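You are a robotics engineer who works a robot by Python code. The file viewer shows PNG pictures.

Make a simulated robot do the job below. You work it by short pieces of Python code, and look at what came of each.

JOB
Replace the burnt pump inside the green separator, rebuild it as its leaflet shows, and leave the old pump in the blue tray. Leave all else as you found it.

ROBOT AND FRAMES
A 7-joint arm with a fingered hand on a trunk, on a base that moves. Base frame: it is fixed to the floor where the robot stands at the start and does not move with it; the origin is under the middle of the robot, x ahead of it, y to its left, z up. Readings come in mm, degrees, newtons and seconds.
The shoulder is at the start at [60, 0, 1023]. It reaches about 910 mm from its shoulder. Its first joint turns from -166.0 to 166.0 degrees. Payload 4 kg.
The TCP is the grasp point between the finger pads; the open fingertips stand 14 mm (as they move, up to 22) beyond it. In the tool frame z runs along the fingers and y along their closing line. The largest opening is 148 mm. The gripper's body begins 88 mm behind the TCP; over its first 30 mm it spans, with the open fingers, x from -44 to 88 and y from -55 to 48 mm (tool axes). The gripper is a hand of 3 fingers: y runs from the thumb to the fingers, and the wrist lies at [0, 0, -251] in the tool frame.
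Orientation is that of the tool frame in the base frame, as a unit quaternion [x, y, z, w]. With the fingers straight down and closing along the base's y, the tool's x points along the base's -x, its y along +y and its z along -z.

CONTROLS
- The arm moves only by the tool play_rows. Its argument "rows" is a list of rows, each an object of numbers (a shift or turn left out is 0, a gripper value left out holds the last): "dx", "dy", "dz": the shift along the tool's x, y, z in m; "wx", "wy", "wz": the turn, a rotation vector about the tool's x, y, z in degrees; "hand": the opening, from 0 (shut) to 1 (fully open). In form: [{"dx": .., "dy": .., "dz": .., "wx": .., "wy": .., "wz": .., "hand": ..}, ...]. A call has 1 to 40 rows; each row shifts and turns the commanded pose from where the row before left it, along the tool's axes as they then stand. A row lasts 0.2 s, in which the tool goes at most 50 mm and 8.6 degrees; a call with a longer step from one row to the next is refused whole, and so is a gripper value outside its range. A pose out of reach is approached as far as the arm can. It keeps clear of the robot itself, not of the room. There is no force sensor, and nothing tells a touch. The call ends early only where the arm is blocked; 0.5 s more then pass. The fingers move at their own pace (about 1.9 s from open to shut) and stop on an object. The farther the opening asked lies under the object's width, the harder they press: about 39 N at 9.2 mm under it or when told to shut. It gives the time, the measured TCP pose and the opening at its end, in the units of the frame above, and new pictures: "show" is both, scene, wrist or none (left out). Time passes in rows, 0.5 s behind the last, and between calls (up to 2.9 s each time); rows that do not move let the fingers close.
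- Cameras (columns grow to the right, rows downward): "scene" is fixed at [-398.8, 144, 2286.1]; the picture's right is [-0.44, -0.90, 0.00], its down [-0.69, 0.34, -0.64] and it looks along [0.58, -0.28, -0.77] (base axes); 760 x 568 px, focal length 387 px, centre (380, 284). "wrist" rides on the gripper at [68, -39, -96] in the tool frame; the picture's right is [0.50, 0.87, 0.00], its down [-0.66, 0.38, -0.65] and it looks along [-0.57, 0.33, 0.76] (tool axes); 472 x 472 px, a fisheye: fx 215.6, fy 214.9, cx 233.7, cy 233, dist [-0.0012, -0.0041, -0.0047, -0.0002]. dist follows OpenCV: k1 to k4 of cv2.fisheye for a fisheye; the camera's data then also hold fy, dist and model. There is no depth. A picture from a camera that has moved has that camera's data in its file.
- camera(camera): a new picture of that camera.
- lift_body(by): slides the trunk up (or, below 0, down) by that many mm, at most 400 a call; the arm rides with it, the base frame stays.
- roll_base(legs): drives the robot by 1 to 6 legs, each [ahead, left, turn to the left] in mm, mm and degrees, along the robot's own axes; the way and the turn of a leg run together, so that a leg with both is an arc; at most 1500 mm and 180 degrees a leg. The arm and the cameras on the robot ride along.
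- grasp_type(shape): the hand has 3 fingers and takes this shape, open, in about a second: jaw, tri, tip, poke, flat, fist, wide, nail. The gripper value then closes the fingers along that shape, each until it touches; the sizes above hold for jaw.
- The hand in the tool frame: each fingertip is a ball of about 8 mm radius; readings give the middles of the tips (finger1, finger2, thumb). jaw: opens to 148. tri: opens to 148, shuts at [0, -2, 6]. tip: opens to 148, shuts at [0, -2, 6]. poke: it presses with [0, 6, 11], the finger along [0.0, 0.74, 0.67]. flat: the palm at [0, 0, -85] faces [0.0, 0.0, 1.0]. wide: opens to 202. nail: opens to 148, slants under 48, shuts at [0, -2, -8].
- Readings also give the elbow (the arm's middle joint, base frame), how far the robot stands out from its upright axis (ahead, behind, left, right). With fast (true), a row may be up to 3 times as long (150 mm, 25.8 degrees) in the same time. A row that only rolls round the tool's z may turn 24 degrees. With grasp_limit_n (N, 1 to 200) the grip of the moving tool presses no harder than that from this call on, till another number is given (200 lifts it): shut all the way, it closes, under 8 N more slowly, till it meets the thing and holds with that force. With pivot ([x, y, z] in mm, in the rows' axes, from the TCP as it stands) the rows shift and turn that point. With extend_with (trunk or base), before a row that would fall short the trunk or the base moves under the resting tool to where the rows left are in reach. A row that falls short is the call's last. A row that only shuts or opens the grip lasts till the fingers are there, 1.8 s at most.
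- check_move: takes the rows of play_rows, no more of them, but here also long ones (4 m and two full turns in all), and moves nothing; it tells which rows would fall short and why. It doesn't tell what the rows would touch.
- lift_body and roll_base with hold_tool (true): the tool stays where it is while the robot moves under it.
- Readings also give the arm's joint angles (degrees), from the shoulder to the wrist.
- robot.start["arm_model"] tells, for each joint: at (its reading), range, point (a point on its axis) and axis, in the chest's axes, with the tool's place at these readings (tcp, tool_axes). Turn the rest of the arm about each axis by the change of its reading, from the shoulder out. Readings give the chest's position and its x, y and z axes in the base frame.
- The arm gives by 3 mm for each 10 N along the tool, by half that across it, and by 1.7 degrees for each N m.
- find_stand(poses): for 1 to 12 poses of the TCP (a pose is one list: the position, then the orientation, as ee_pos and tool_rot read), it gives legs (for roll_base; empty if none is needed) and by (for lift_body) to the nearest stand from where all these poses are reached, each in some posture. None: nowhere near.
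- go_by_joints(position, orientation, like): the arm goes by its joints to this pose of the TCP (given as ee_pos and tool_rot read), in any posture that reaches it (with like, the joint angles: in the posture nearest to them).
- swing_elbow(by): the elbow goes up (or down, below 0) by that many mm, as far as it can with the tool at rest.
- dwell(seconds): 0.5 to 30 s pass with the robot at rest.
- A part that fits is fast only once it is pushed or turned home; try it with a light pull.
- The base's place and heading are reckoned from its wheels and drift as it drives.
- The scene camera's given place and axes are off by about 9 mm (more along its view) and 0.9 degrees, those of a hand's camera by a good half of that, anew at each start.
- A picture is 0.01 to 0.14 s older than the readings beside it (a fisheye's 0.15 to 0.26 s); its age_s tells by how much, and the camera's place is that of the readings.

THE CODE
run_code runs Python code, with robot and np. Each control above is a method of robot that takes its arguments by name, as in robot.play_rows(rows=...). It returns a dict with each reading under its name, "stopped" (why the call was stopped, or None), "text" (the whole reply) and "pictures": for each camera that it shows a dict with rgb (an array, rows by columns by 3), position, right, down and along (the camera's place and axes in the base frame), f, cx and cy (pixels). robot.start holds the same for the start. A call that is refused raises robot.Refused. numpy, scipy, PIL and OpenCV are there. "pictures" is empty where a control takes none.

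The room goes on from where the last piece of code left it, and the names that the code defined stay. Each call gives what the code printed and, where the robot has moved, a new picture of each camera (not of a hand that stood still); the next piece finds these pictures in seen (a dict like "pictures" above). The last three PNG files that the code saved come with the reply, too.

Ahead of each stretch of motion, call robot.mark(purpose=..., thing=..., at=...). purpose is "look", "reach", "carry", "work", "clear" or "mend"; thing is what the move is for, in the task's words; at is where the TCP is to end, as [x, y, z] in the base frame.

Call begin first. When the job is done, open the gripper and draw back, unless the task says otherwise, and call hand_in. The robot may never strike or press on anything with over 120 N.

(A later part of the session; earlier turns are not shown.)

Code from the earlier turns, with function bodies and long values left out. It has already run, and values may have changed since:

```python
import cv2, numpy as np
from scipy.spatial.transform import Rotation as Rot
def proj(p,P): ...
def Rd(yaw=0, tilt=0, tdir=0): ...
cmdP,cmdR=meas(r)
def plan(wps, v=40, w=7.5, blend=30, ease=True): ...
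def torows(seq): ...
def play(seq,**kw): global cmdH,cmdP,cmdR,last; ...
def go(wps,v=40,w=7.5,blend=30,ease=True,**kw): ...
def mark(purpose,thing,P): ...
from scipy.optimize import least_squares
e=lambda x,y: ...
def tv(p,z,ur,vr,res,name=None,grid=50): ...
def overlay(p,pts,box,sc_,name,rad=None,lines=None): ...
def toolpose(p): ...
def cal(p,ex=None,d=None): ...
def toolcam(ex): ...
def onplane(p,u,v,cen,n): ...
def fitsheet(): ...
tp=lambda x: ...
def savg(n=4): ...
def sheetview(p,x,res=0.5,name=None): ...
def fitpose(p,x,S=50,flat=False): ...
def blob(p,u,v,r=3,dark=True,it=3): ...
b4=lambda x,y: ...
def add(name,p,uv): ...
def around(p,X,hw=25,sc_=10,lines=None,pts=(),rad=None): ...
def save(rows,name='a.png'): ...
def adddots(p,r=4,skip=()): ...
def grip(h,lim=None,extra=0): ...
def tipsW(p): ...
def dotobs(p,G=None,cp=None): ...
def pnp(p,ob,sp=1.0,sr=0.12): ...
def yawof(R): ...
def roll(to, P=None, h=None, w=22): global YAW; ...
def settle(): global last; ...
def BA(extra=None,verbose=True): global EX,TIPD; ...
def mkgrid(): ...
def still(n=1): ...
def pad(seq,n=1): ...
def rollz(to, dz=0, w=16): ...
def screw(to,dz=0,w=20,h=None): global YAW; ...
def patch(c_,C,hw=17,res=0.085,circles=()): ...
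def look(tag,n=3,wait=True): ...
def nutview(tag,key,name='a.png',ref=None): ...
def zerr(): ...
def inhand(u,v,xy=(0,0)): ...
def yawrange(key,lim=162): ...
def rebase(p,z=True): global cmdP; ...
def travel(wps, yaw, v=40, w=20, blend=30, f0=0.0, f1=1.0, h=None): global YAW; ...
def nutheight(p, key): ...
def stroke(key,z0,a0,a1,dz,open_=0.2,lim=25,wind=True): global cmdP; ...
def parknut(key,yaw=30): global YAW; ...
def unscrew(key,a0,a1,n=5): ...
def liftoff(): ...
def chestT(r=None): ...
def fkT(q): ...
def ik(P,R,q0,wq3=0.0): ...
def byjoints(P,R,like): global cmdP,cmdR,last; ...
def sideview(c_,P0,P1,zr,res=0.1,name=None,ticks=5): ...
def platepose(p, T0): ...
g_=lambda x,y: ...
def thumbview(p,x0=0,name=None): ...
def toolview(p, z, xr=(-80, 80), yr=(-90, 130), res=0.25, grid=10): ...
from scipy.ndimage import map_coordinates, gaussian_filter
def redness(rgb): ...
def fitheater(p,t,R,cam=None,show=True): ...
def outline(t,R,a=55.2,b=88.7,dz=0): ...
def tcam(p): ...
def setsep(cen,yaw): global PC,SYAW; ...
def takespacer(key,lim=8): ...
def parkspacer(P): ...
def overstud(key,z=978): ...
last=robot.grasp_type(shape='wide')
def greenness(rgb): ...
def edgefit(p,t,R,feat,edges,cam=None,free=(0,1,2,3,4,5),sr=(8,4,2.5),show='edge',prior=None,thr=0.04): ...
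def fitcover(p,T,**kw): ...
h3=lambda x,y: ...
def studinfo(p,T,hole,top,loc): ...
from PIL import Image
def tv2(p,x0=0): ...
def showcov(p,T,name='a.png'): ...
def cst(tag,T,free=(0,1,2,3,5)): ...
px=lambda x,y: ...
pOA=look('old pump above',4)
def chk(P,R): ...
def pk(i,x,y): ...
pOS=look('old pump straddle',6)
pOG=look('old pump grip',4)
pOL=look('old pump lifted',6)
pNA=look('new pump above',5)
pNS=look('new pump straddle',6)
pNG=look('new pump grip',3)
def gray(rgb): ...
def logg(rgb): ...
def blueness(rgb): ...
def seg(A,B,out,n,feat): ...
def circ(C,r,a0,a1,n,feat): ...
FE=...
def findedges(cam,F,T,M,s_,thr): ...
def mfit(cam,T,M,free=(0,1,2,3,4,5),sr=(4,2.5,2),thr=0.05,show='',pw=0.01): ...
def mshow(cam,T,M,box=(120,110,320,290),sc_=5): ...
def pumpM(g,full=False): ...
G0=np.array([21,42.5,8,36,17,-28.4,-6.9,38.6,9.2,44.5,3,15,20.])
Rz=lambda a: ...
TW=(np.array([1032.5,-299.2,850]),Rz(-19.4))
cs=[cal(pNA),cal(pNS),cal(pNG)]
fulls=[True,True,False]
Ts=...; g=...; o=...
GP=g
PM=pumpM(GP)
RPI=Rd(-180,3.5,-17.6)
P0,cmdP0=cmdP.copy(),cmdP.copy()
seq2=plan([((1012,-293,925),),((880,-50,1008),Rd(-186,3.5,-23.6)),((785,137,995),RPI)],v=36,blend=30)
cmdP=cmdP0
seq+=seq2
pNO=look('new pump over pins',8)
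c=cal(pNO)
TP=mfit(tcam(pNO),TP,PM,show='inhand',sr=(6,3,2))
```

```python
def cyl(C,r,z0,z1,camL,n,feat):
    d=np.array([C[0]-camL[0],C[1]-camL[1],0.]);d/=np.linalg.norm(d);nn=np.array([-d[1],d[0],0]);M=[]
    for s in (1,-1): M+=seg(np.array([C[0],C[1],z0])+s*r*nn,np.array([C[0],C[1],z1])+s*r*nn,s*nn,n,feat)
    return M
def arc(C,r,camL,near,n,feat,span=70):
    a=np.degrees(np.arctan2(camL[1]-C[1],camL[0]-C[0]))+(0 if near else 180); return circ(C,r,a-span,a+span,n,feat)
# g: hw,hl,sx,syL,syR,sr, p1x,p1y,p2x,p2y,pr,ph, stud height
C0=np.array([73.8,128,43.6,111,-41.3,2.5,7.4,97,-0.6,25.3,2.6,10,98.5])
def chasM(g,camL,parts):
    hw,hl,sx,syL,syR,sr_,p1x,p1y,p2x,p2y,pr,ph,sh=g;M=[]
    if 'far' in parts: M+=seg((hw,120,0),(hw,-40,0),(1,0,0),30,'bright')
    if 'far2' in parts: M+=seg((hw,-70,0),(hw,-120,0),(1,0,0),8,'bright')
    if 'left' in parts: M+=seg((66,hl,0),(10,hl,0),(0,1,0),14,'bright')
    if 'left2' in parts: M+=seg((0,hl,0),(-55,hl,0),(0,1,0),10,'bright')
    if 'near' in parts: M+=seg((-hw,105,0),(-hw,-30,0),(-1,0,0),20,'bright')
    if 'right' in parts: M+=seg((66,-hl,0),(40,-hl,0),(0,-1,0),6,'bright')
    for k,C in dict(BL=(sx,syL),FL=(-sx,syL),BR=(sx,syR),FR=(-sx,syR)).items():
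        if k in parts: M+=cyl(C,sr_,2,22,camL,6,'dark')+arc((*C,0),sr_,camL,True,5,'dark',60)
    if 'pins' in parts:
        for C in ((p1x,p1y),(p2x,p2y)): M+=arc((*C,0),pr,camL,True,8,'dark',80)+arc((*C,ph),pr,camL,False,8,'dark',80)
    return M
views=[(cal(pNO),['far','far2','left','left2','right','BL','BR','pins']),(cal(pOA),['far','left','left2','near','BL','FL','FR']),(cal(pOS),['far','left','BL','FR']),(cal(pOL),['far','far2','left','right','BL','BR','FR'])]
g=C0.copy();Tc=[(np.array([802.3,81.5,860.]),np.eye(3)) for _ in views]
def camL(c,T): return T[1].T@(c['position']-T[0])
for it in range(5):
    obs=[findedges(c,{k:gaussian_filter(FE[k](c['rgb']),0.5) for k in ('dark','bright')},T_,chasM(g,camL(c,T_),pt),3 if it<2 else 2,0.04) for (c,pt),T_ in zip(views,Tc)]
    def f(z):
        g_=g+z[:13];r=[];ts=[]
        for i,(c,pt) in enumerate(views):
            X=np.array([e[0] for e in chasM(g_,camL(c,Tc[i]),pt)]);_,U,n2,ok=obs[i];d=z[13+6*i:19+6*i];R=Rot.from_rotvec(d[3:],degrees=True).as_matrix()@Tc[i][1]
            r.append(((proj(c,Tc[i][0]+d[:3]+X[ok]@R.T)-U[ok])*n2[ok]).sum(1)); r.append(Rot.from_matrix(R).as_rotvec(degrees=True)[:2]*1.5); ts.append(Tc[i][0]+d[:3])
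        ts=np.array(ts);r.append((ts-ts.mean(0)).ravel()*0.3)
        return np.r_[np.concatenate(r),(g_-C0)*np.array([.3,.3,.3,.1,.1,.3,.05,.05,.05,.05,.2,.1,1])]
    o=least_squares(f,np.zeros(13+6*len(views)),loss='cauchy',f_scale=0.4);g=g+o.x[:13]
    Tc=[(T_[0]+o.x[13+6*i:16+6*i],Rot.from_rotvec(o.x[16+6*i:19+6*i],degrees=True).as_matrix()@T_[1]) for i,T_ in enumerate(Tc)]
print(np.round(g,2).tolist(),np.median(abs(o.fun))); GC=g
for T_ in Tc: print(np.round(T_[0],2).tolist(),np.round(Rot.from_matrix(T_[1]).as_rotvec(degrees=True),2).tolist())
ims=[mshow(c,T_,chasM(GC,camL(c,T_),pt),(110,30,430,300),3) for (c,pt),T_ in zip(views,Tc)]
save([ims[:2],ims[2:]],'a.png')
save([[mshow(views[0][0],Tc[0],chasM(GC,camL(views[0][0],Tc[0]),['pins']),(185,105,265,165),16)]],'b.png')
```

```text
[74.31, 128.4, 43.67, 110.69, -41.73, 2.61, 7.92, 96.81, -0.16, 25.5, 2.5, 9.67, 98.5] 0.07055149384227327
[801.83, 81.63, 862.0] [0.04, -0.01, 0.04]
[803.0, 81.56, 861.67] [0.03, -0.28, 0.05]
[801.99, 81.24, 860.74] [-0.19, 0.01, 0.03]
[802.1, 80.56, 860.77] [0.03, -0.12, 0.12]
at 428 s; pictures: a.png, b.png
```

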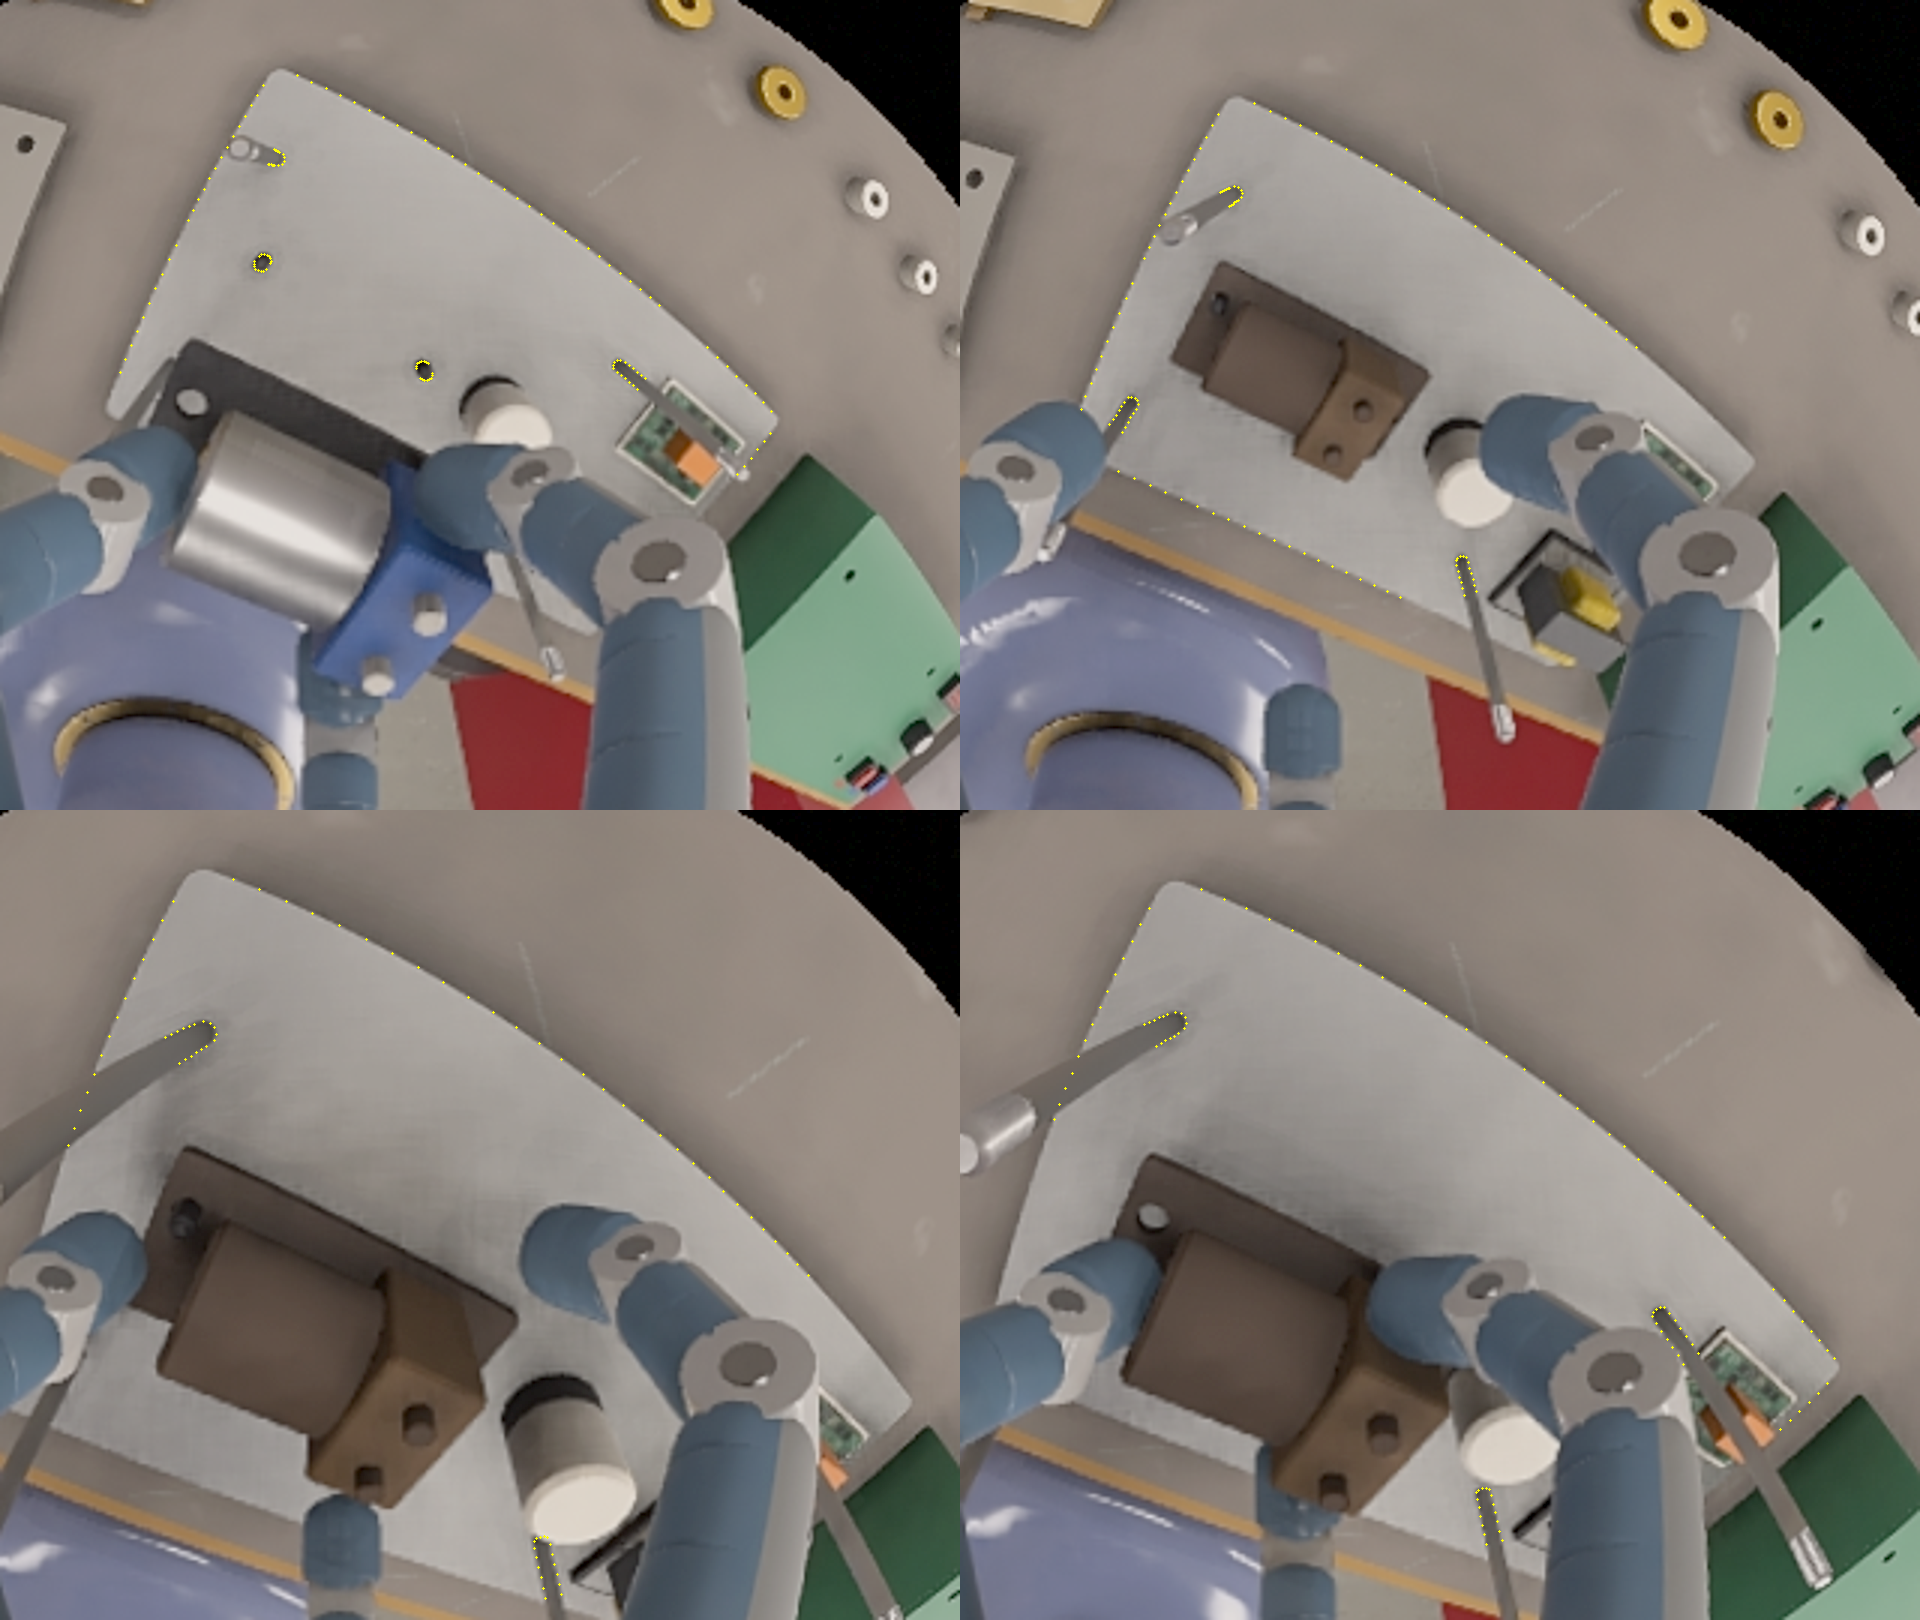

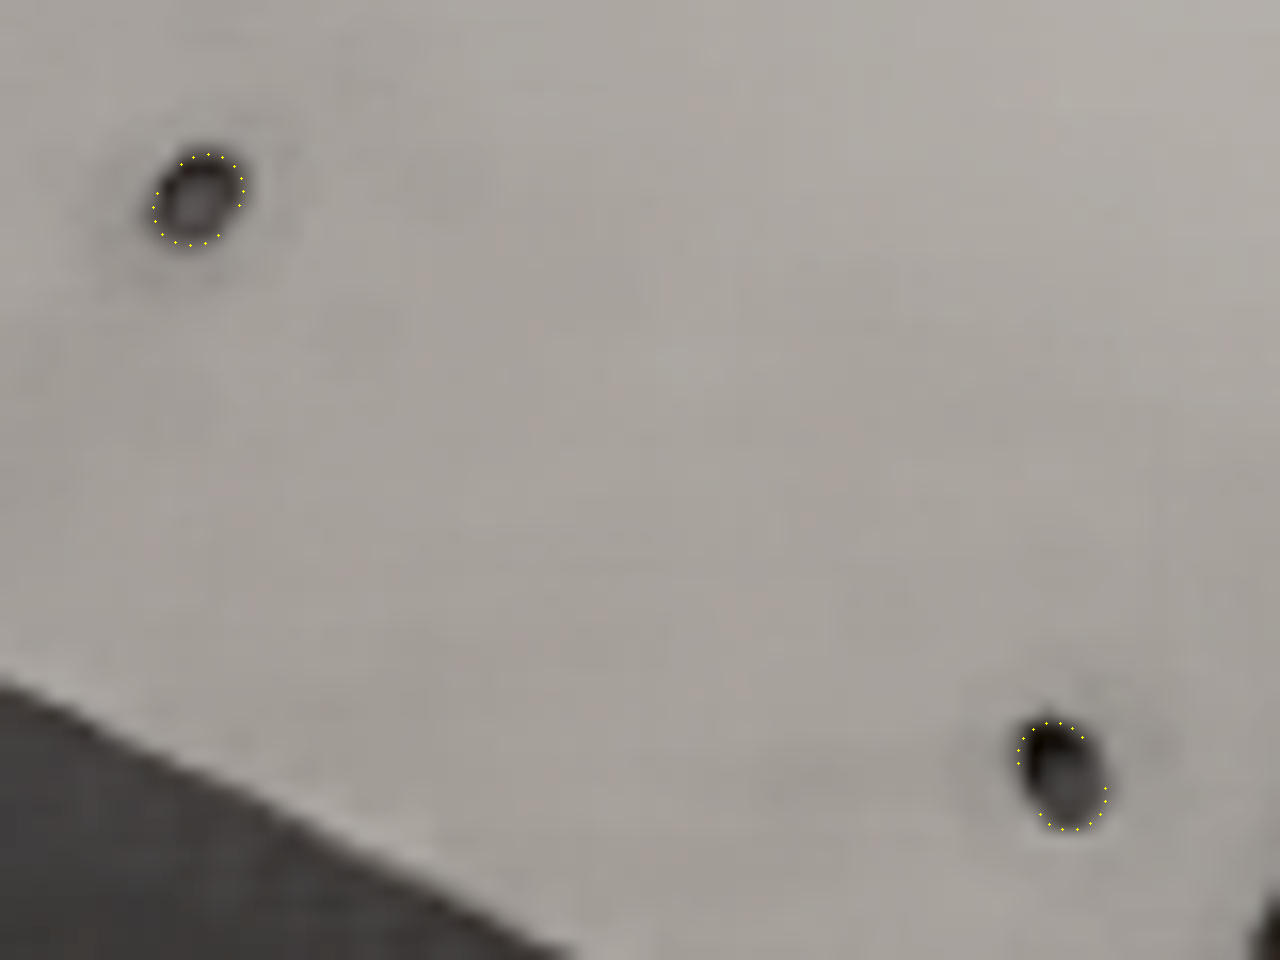

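```python
mul=lambda A,B:(A[0]+A[1]@B[0],A[1]@B[1])
inv=lambda A:(-A[1].T@A[0],A[1].T)
rv=lambda R:np.round(Rot.from_matrix(R).as_rotvec(degrees=True),2).tolist()
BP=mul(inv(mfit(cs[2],Ts[2],PM)),Ts[2])
TCH=(np.array([802.1,81.2,860.7]),Rz(0.06))
def fitchas(c,parts,T=None,sr=(5,3,2),free=(0,1,2,5),show='chassis'):
    T=T or TCH; return mfit(c,T,chasM(GC,camL(c,T),parts),free=free,sr=sr,thr=0.04,show=show)
def pumprel(tag):
    global TP
    p=look(tag,5);c=cal(p);TP=mfit(tcam(p),TP,PM,sr=(4,2.5,2));W=mul((c['P'],c['R']),mul(TP,BP))
    Tc_=fitchas(c,['far','far2','left','BL','BR','FR'],show='');rel=mul(inv(Tc_),W)
    h=[rel[0]+rel[1]@np.array(x)-np.array(y) for x,y in (((7.9,35.7,0),(7.92,96.81,0)),((-.1,-35.7,0),(-.16,25.5,0)))]
    print(tag,'inhand',np.round(TP[0],2).tolist(),'chassis',np.round(Tc_[0],1),'rot',rv(rel[1]),'holes',np.round(h,2).tolist(),'tips',last['fingertips']);return p,rel,Tc_
goal=mul(mul(TCH,(np.array([0,61.15,14.]),np.eye(3))),inv(mul(TP,BP)))
print(goal[0],rv(goal[1]@cmdR.T))
go([((goal[0][0],goal[0][1],945),goal[1]),(goal[0],)],v=22,blend=25)
p,rel,Tc_=pumprel('pump hover')
Image.fromarray(p['rgb']).resize((1180,1180),Image.BICUBIC).save('c.png')
```

```text
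[801.8 139.3 903.1] [-0.25, 0.67, 0.75]
t 430.7 P [802.  138.4 901.1] err [ 0.2 -0.8 -2. ] rot err [-0.16, -0.25, 0.1] w 50.7 q [-46.5, 0.4, -38.3, 135.4, -2.3, 41.6, 99.1] chestz 1022.0 stopped None
pump hover inhand [-1.3, -3.48, 28.79] chassis [802.2  80.9 860.4] rot [1.58, -0.63, -0.05] holes [[-0.06, -0.71, 13.68], [-0.04, -0.76, 11.62]] tips [[23.7, 15.1, 6.1], [-22.0, 13.9, 4.8], [-0.2, -36.3, 5.1]]
at 431 s; pictures: scene, wrist, c.png
```

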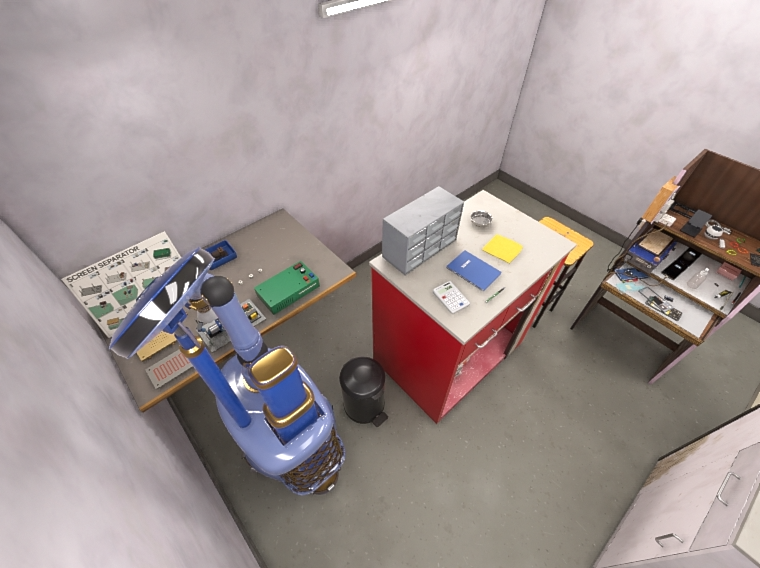

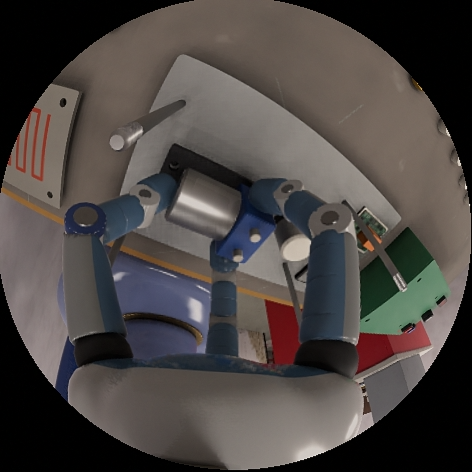

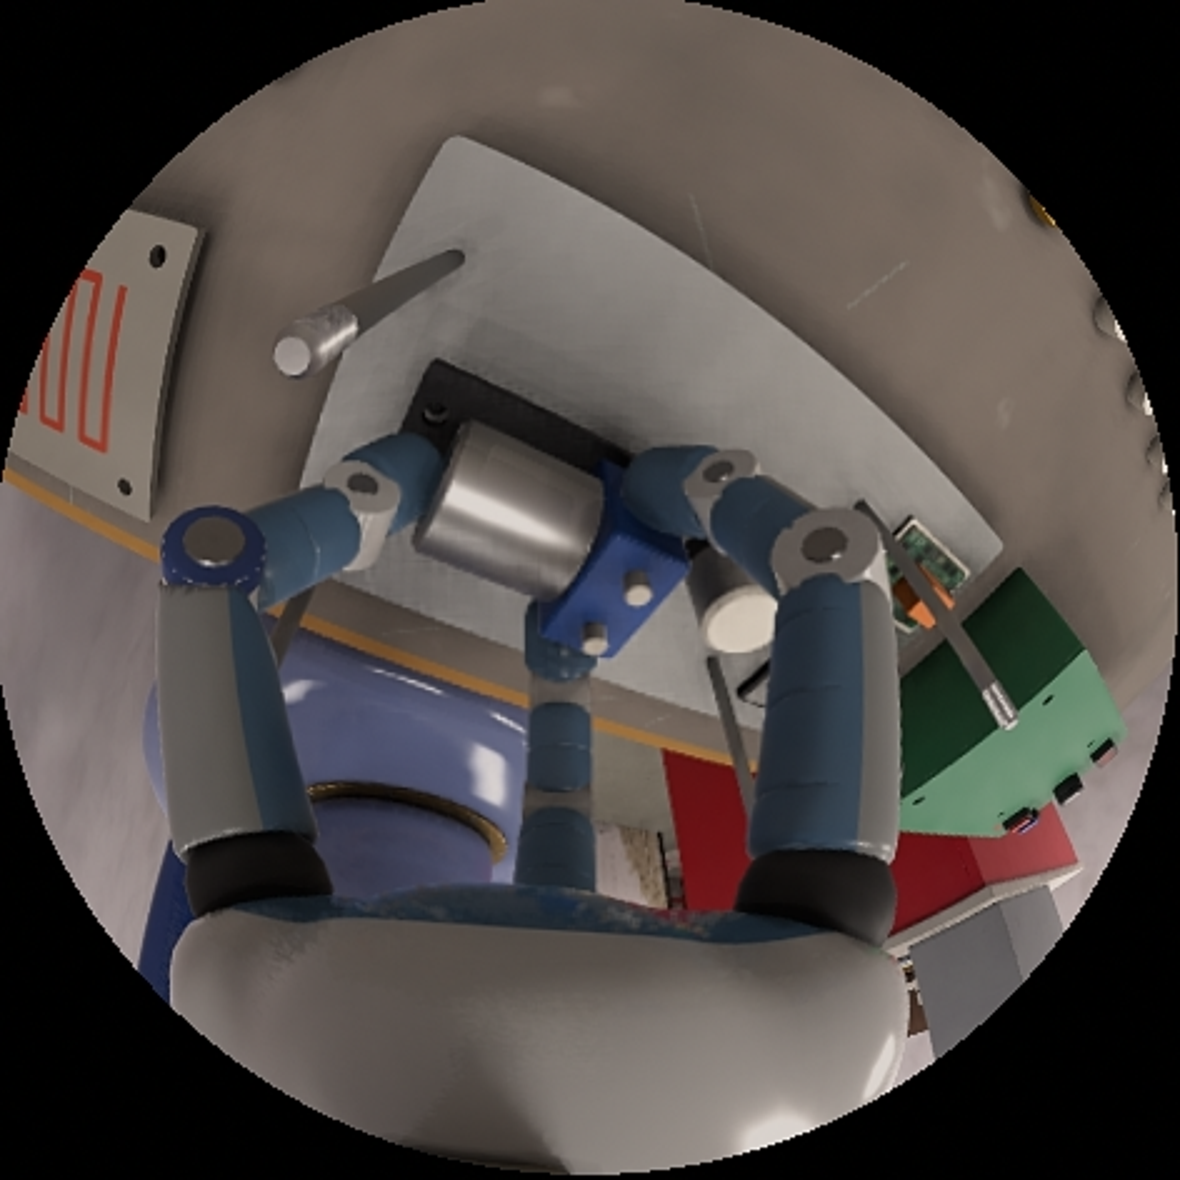

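```python
mark('work','new pump',(802,140,888))
P0=cmdP.copy()
play([(P0+d,cmdR,0) for d in ([0,0.8,-0.5],[0,0.8,-2.5],[0,0.8,-4.5],[0,0.8,-7])])
p,rel,Tc_=pumprel('pump on pins')
save([[mshow(tcam(p),TP,PM[:1],(140,120,300,280),6)]],'a.png')
```

```text
t 432.3 P [801.7 140.9 896.2] err [-0.   0.8  0.1] rot err [-0.27, -0.24, 0.1] w 50.0 q [-46.4, 1.6, -38.2, 135.8, -1.2, 40.3, 98.3] chestz 1022.0 stopped None
pump on pins inhand [-1.44, -2.89, 29.06] chassis [801.9  81.7 860.9] rot [0.65, -0.65, -0.08] holes [[-0.1, 0.06, 6.5], [-0.11, -0.01, 5.6]] tips [[23.7, 15.1, 6.1], [-23.6, 13.6, 5.8], [-0.2, -36.3, 5.1]]
at 433 s; pictures: scene, wrist, a.png
```

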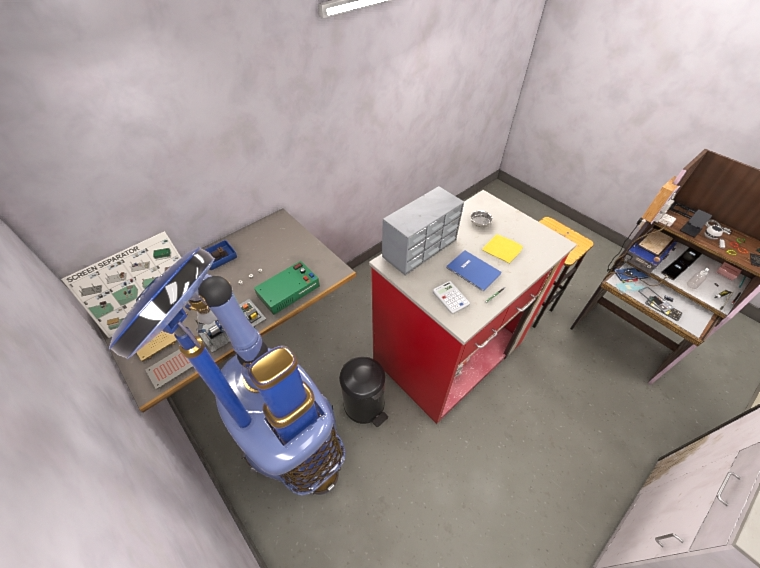

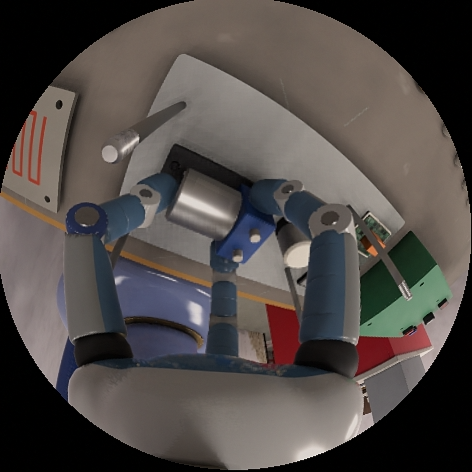

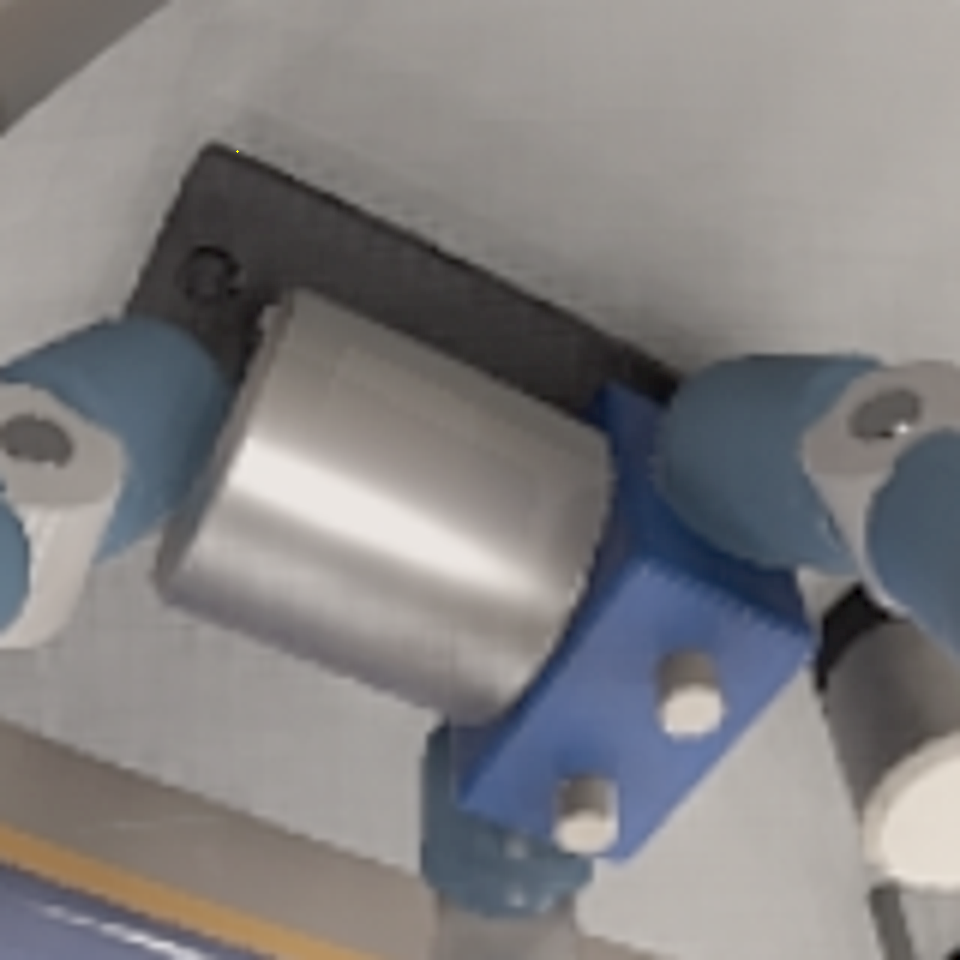

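```python
P0=cmdP.copy()
play([(P0+d,cmdR,0) for d in ([0,0,-3],[0,0,-6],[0,0,-8],[0,0,-9.5])])
p,rel,Tc_=pumprel('pump home')
save([[mshow(tcam(p),TP,PM[:1],(140,120,300,280),6)]],'a.png')
```

```text
t 433.7 P [801.4 140.3 888.1] err [-0.4  0.2  1.5] rot err [-0.28, -0.35, -0.01] w 51.0 q [-46.0, 2.9, -38.1, 136.4, -0.2, 38.6, 97.2] chestz 1022.2 stopped None
pump home inhand [-1.48, -2.88, 28.23] chassis [802.   81.6 860.5] rot [0.31, -0.28, -0.06] holes [[-0.51, -0.33, -0.51], [-0.5, -0.41, -0.93]] tips [[23.7, 15.1, 6.1], [-21.6, 14.3, 5.5], [-0.2, -36.3, 5.1]]
at 434 s; pictures: scene, wrist, a.png
```

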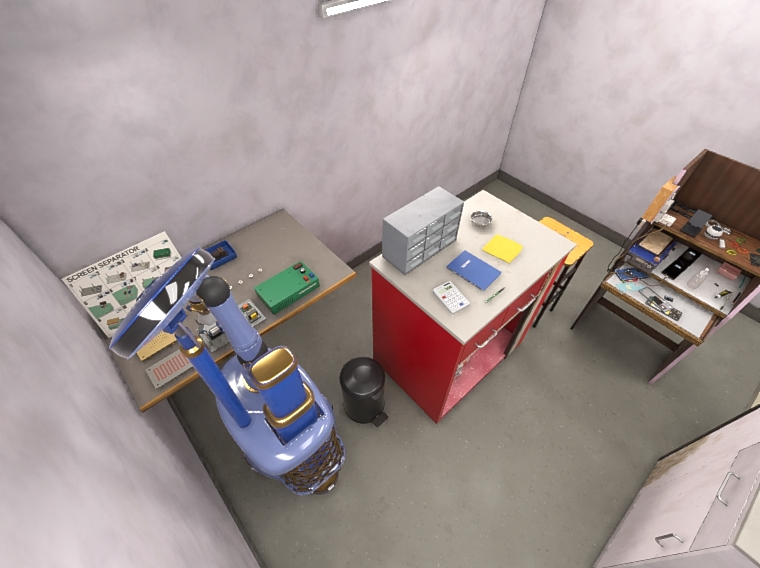

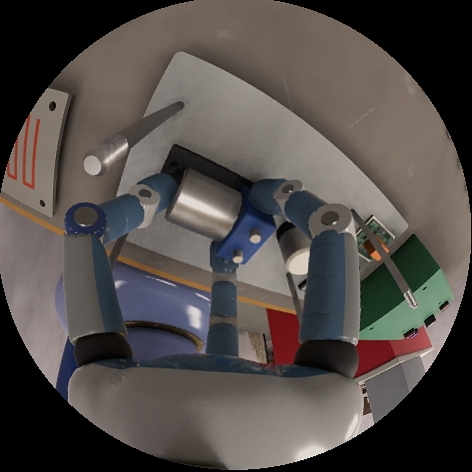

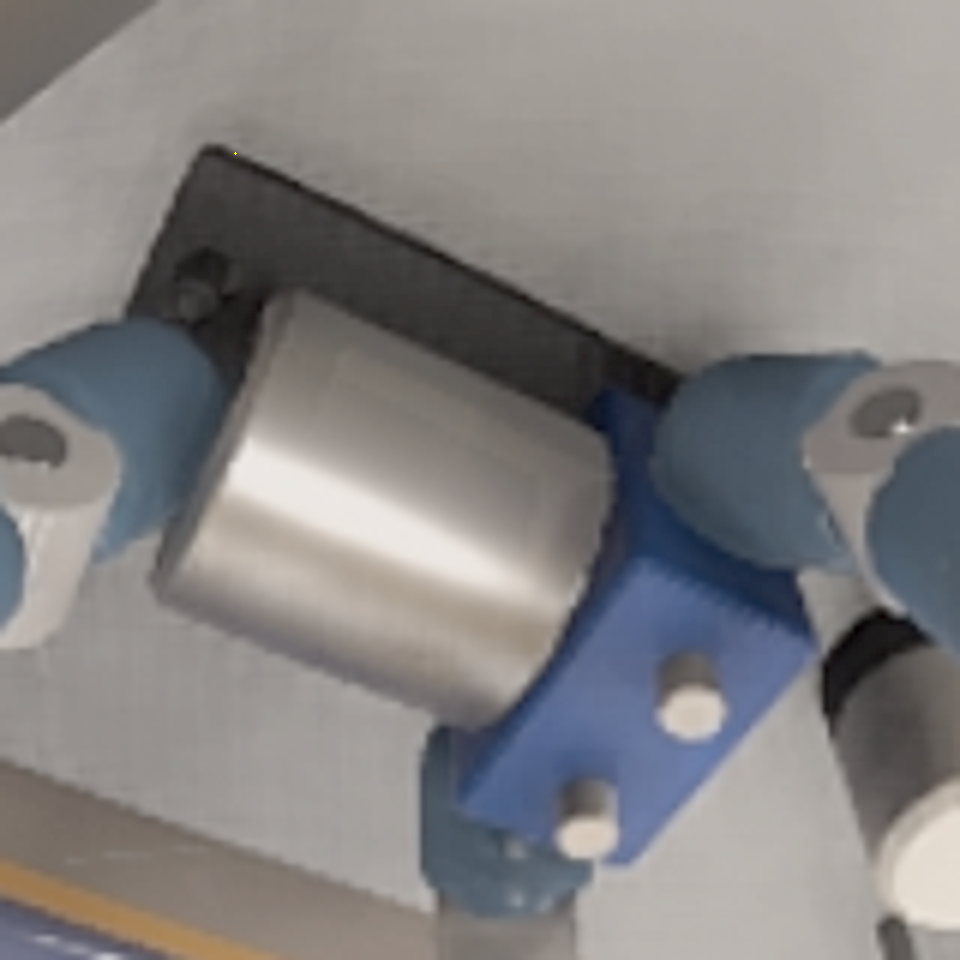

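```python
FM=seg((21.04,39,0),(21.04,-12,0),(1,0,0),24,'dark')+seg((18,42.58,3.5),(9,42.58,3.5),(0,1,0),8,'dark')
for q in (pOS,pOG,p):
    c=cal(q);Tc_=fitchas(c,['far','left','BL','FR'],show='')
    W=mfit(c,mul(Tc_,(np.array([0,61.15,-0.5]),np.eye(3))),FM,free=(0,1,5));r_=mul(inv(Tc_),W);print(q['tag'],np.round(r_[0],2).tolist(),rv(r_[1]))
```

```text
old pump straddle [-0.24, 61.83, -0.5] [0.0, 0.0, -0.06]
old pump grip [-0.45, 60.74, -0.5] [0.0, 0.0, -0.17]
pump home [-0.56, 60.75, -0.5] [0.0, 0.0, -0.11]
at 434 s; pictures: none, as the robot has not moved
```

```python
mark('clear','new pump',(802,140,985))
grip(0.40)
R0=Rd(-180)
play(plan([((802,140,985),R0)],v=32))
p=look('pump seated',4);c=cal(p);Tc_=fitchas(c,['far','left','left2','near','BL','FL','FR'])
W=mfit(c,mul(Tc_,(np.array([0,61.15,-0.5]),np.eye(3))),pumpM(GP,True),free=(0,1,2,5));r_=mul(inv(Tc_),W);print(np.round(r_[0],2).tolist(),rv(r_[1]))
save([[mshow(c,W,PM[:1],(140,90,320,230),6)]],'a.png'); pPS=p; TCH2=Tc_
mark('reach','cover',(803.3,-169.5,896))
go([((803,-20,990),None,0.7),((803.3,-169.5,975),None,0.93),((803.3,-169.5,935),)],v=42,blend=35)
p,T=cst('cover above 2',(np.array([0.,46,22.5]),Rd(-180).T),free=(0,1,2,5)); showcov(p,T,'b.png')
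```

```text
t 435.8 P [801.7 140.5 886.2] err [-0.   0.4 -0.4] rot err [-0.04, -0.27, 0.1] w 80.6 q [-45.9, 3.2, -38.1, 136.6, 0.3, 38.2, 96.8] chestz 1022.0 stopped None
tips [[41.3, 23.6, 5.9], [-40.6, 23.9, 6.4], [-0.3, -49.2, 5.9]] r [47.6 47.1 49.2] mid [ 0.1 -0.6  6.1]
t 437.3 P [801.5 139.2 984.7] err [-0.5 -0.8 -0.3] rot err [-0.0, 0.0, 0.28] w 80.6 q [-49.4, -7.9, -39.2, 125.0, -5.8, 61.2, 103.0] chestz 1022.3 stopped None
chassis 124 / 125 [801.85, 81.34, 860.94] [0.0, 0.0, 0.05] med 0.08
[-0.48, 60.45, -0.73] [0.0, 0.0, 0.21]
t 440.2 P [ 803.5 -169.3  933.3] err [ 0.2  0.2 -1.7] rot err [0.13, 0.1, 0.28] w 158.7 q [-6.4, 24.4, -59.4, 110.1, 24.4, 59.3, 26.1] chestz 1022.4 stopped None
cover 166 [-0.91, 46.86, 21.35] [0.0, 0.0, 0.36] med 0.11
   tips [[88.2, 51.4, -6.4], [-87.4, 51.0, -7.9], [0.2, -102.1, -8.0]] world [ 802.9 -215.6  912.8]
at 441 s; pictures: scene, wrist, a.png, b.png
```

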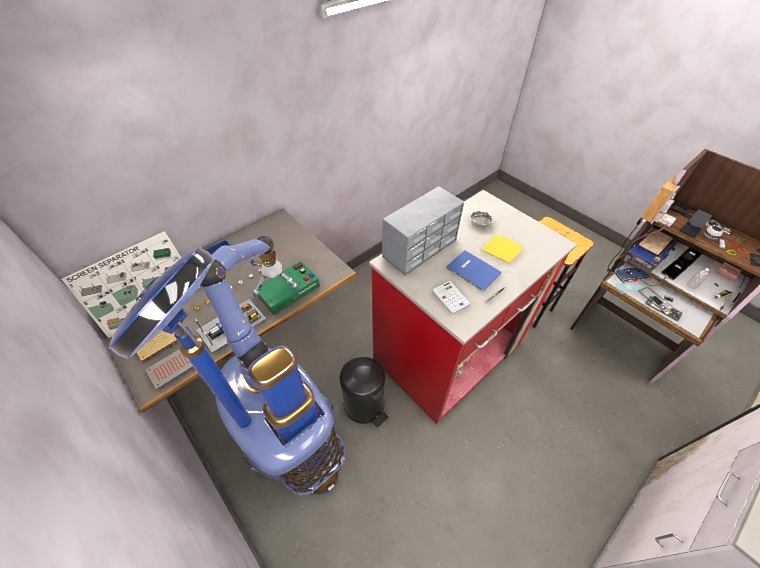

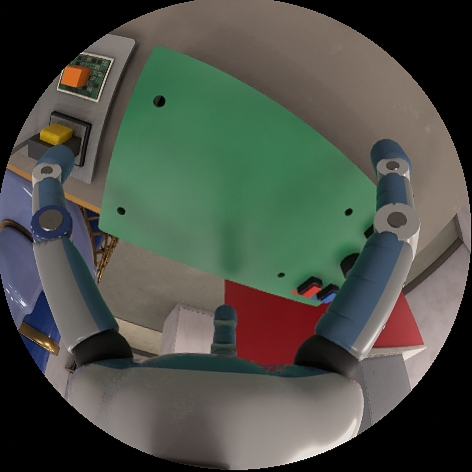

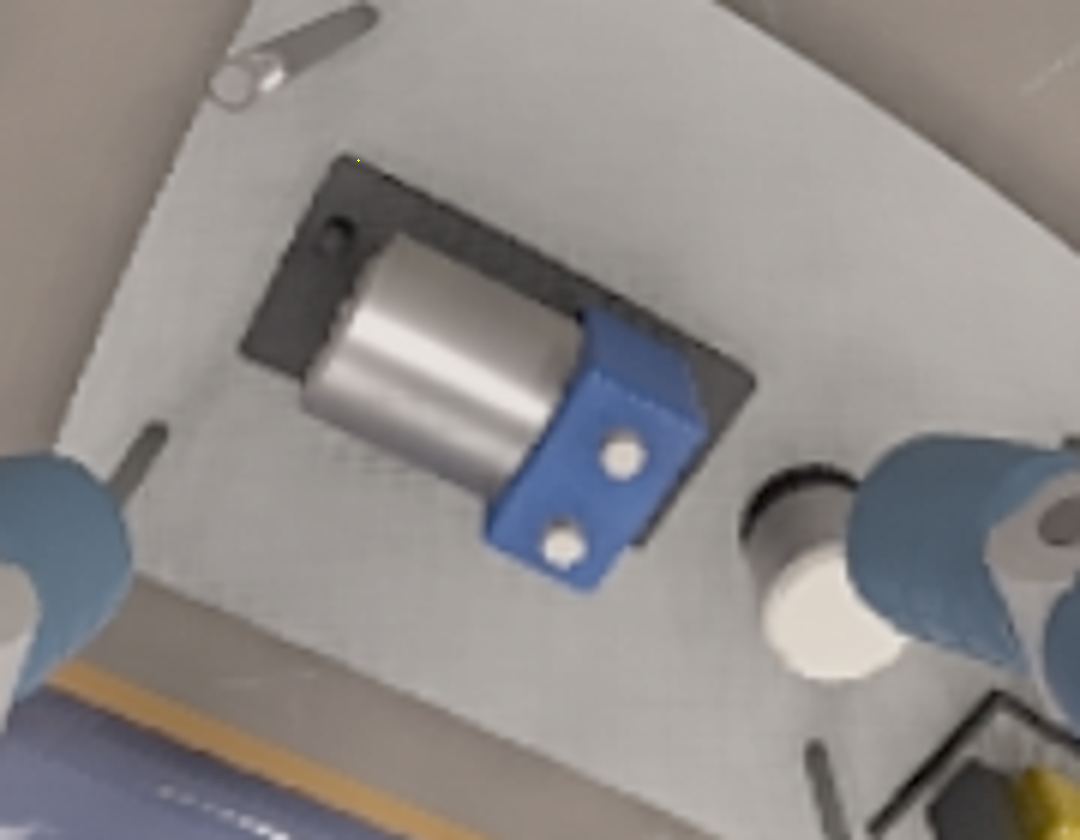

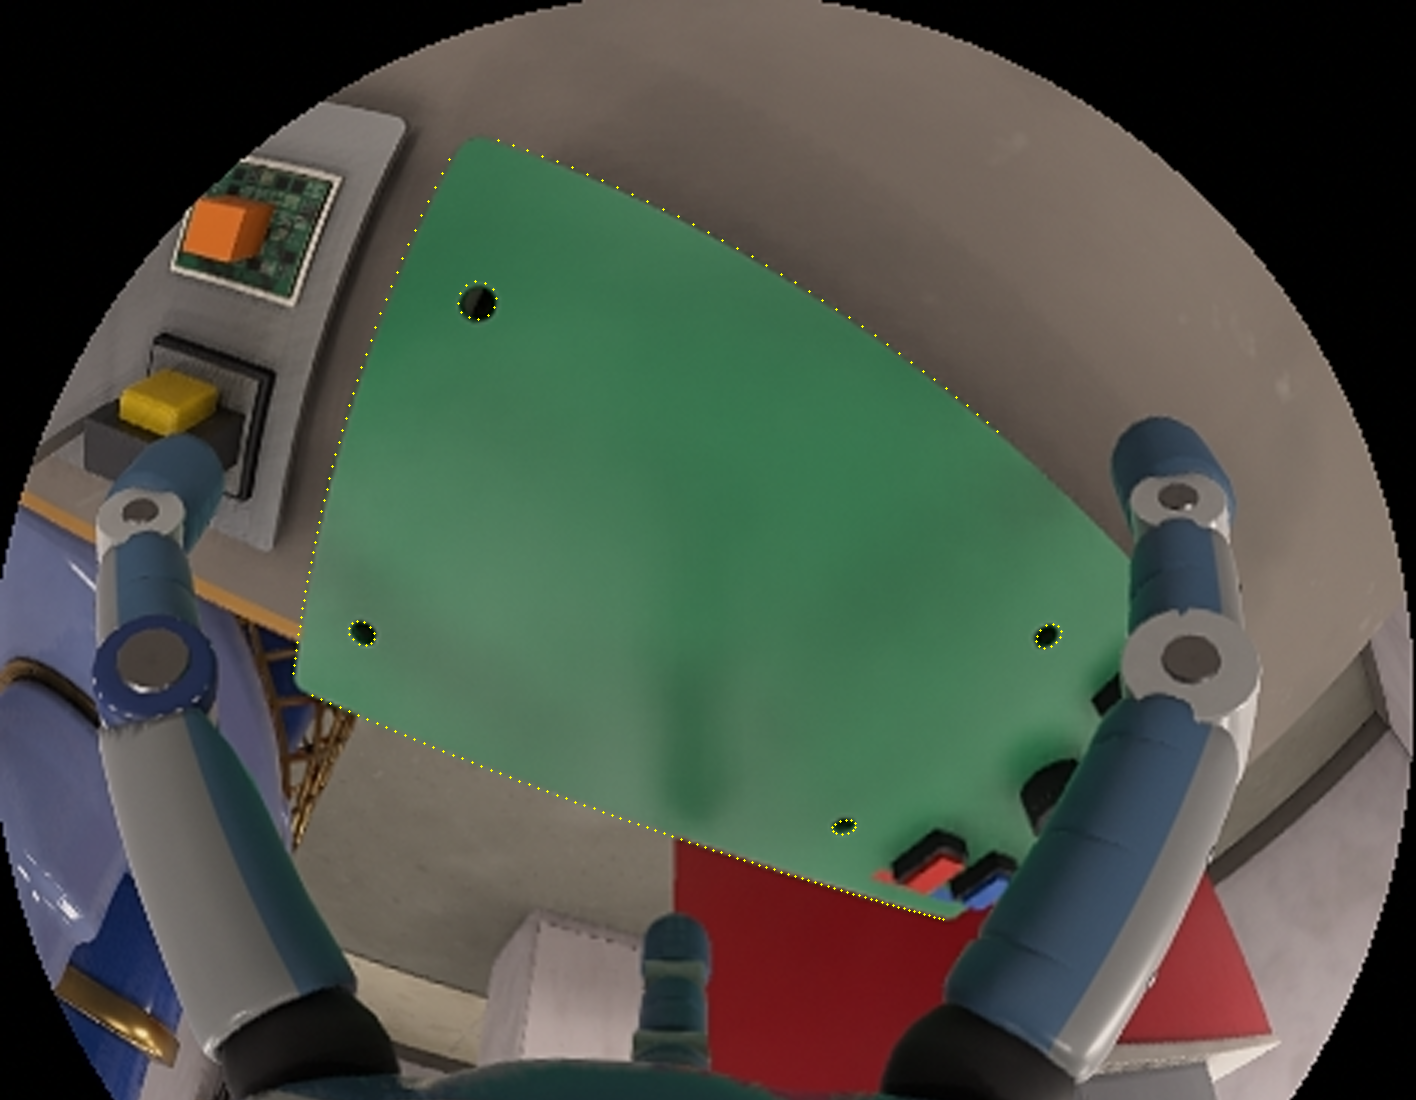

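```python
pCV2=p
go([((802.6,-170.3,895.3),)],v=16)
pCV3,T=cst('cover straddle 5',(np.array([0.,46,-17.5]),Rd(-180).T),free=(0,1,2,5))
HS=[(43.67,110.69),(-43.67,110.69),(43.67,-41.73),(-43.67,-41.73)]
def covM(g,holes=(0,1,3),far=(10,120),left=(66,-45)):
    xf,xn,yl,hr,zn=g
    M=seg((xf,far[0],0),(xf,far[1],0),(1,0,0),24,'green')+seg((-xn,-100,zn),(-xn,-25,zn),(-1,0,0),12,'green')+seg((-xn,35,zn),(-xn,105,zn),(-1,0,0),14,'green')+seg((left[0],yl,0),(30,yl,0),(0,1,0),12,'green')
    for i in holes: M+=[(a,b,-n_,'green') for a,b,n_,_ in circ((*HS[i],0),hr,0,345,24,'')]
    return M
V0=np.array([74.3,73.5,128.3,3.75,0])
vs=[(cal(pCV2),(0,1,2,3)),(cal(pCV3),(0,1,3))]
Tv=[(np.array([802.9,-215.6,912.8]),Rz(0))]*2
Tv=[mfit(c,T_,covM(V0,h),free=(0,1,2,5),show='c',thr=0.02) for (c,h),T_ in zip(vs,Tv)]
g=V0.copy()
for it in range(4):
    obs=[findedges(c,{'green':gaussian_filter(FE['green'](c['rgb']),0.5)},T_,covM(g,h),2.5,0.02) for (c,h),T_ in zip(vs,Tv)]
    def f(z):
        g_=g+z[:5];r=[]
        for i,(c,h) in enumerate(vs):
            X=np.array([e[0] for e in covM(g_,h)]);_,U,n2,ok=obs[i];d=z[5+6*i:11+6*i];R=Rot.from_rotvec(d[3:],degrees=True).as_matrix()@Tv[i][1]
            r.append(((proj(c,Tv[i][0]+d[:3]+X[ok]@R.T)-U[ok])*n2[ok]).sum(1)); r.append(Rot.from_matrix(R).as_rotvec(degrees=True)[:2]*2)
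        return np.r_[np.concatenate(r),(g_-V0)*np.array([.05,.05,.05,.05,5])]
    o=least_squares(f,np.zeros(17),loss='cauchy',f_scale=0.4);g=g+o.x[:5]
    Tv=[(T_[0]+o.x[5+6*i:8+6*i],Rot.from_rotvec(o.x[8+6*i:11+6*i],degrees=True).as_matrix()@T_[1]) for i,T_ in enumerate(Tv)]
print(np.round(g,2).tolist(),np.median(abs(o.fun)));GV=g;VM=covM(GV)
for T_ in Tv: print(np.round(T_[0],2).tolist(),rv(T_[1]))
mfit(vs[1][0],Tv[1],VM,show='6dof',thr=0.02)
save([[mshow(vs[1][0],Tv[1],VM,(60,20,400,350),4)]],'a.png')
```

```text
t 441.8 P [ 803.9 -170.1  894.9] err [ 1.3  0.2 -0.4] rot err [0.02, 0.11, 0.28] w 186.6 q [-2.9, 27.9, -55.6, 113.0, 28.5, 53.9, 22.7] chestz 1022.4 stopped None
cover 159 [-0.86, 45.79, -16.95] [0.0, 0.0, 0.28] med 0.1
   tips [[88.2, 51.4, -6.4], [-87.4, 51.0, -7.9], [0.2, -102.1, -8.0]] world [ 803.  -215.7  912.3]
c 139 / 158 [802.42, -216.19, 912.88] [0.0, 0.0, 0.02] med 0.32
c 116 / 134 [802.36, -216.06, 912.32] [0.0, 0.0, 0.02] med 0.22
[73.99, 71.59, 128.66, 2.89, 0.0] 0.19665792006311772
[802.58, -216.23, 913.38] [-0.14, 0.65, -0.14]
[802.52, -216.62, 912.81] [0.03, 0.3, -0.11]
6dof 127 / 134 [802.57, -216.74, 912.8] [0.04, 0.32, -0.09] med 0.2
at 442 s; pictures: scene, wrist, a.png
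```

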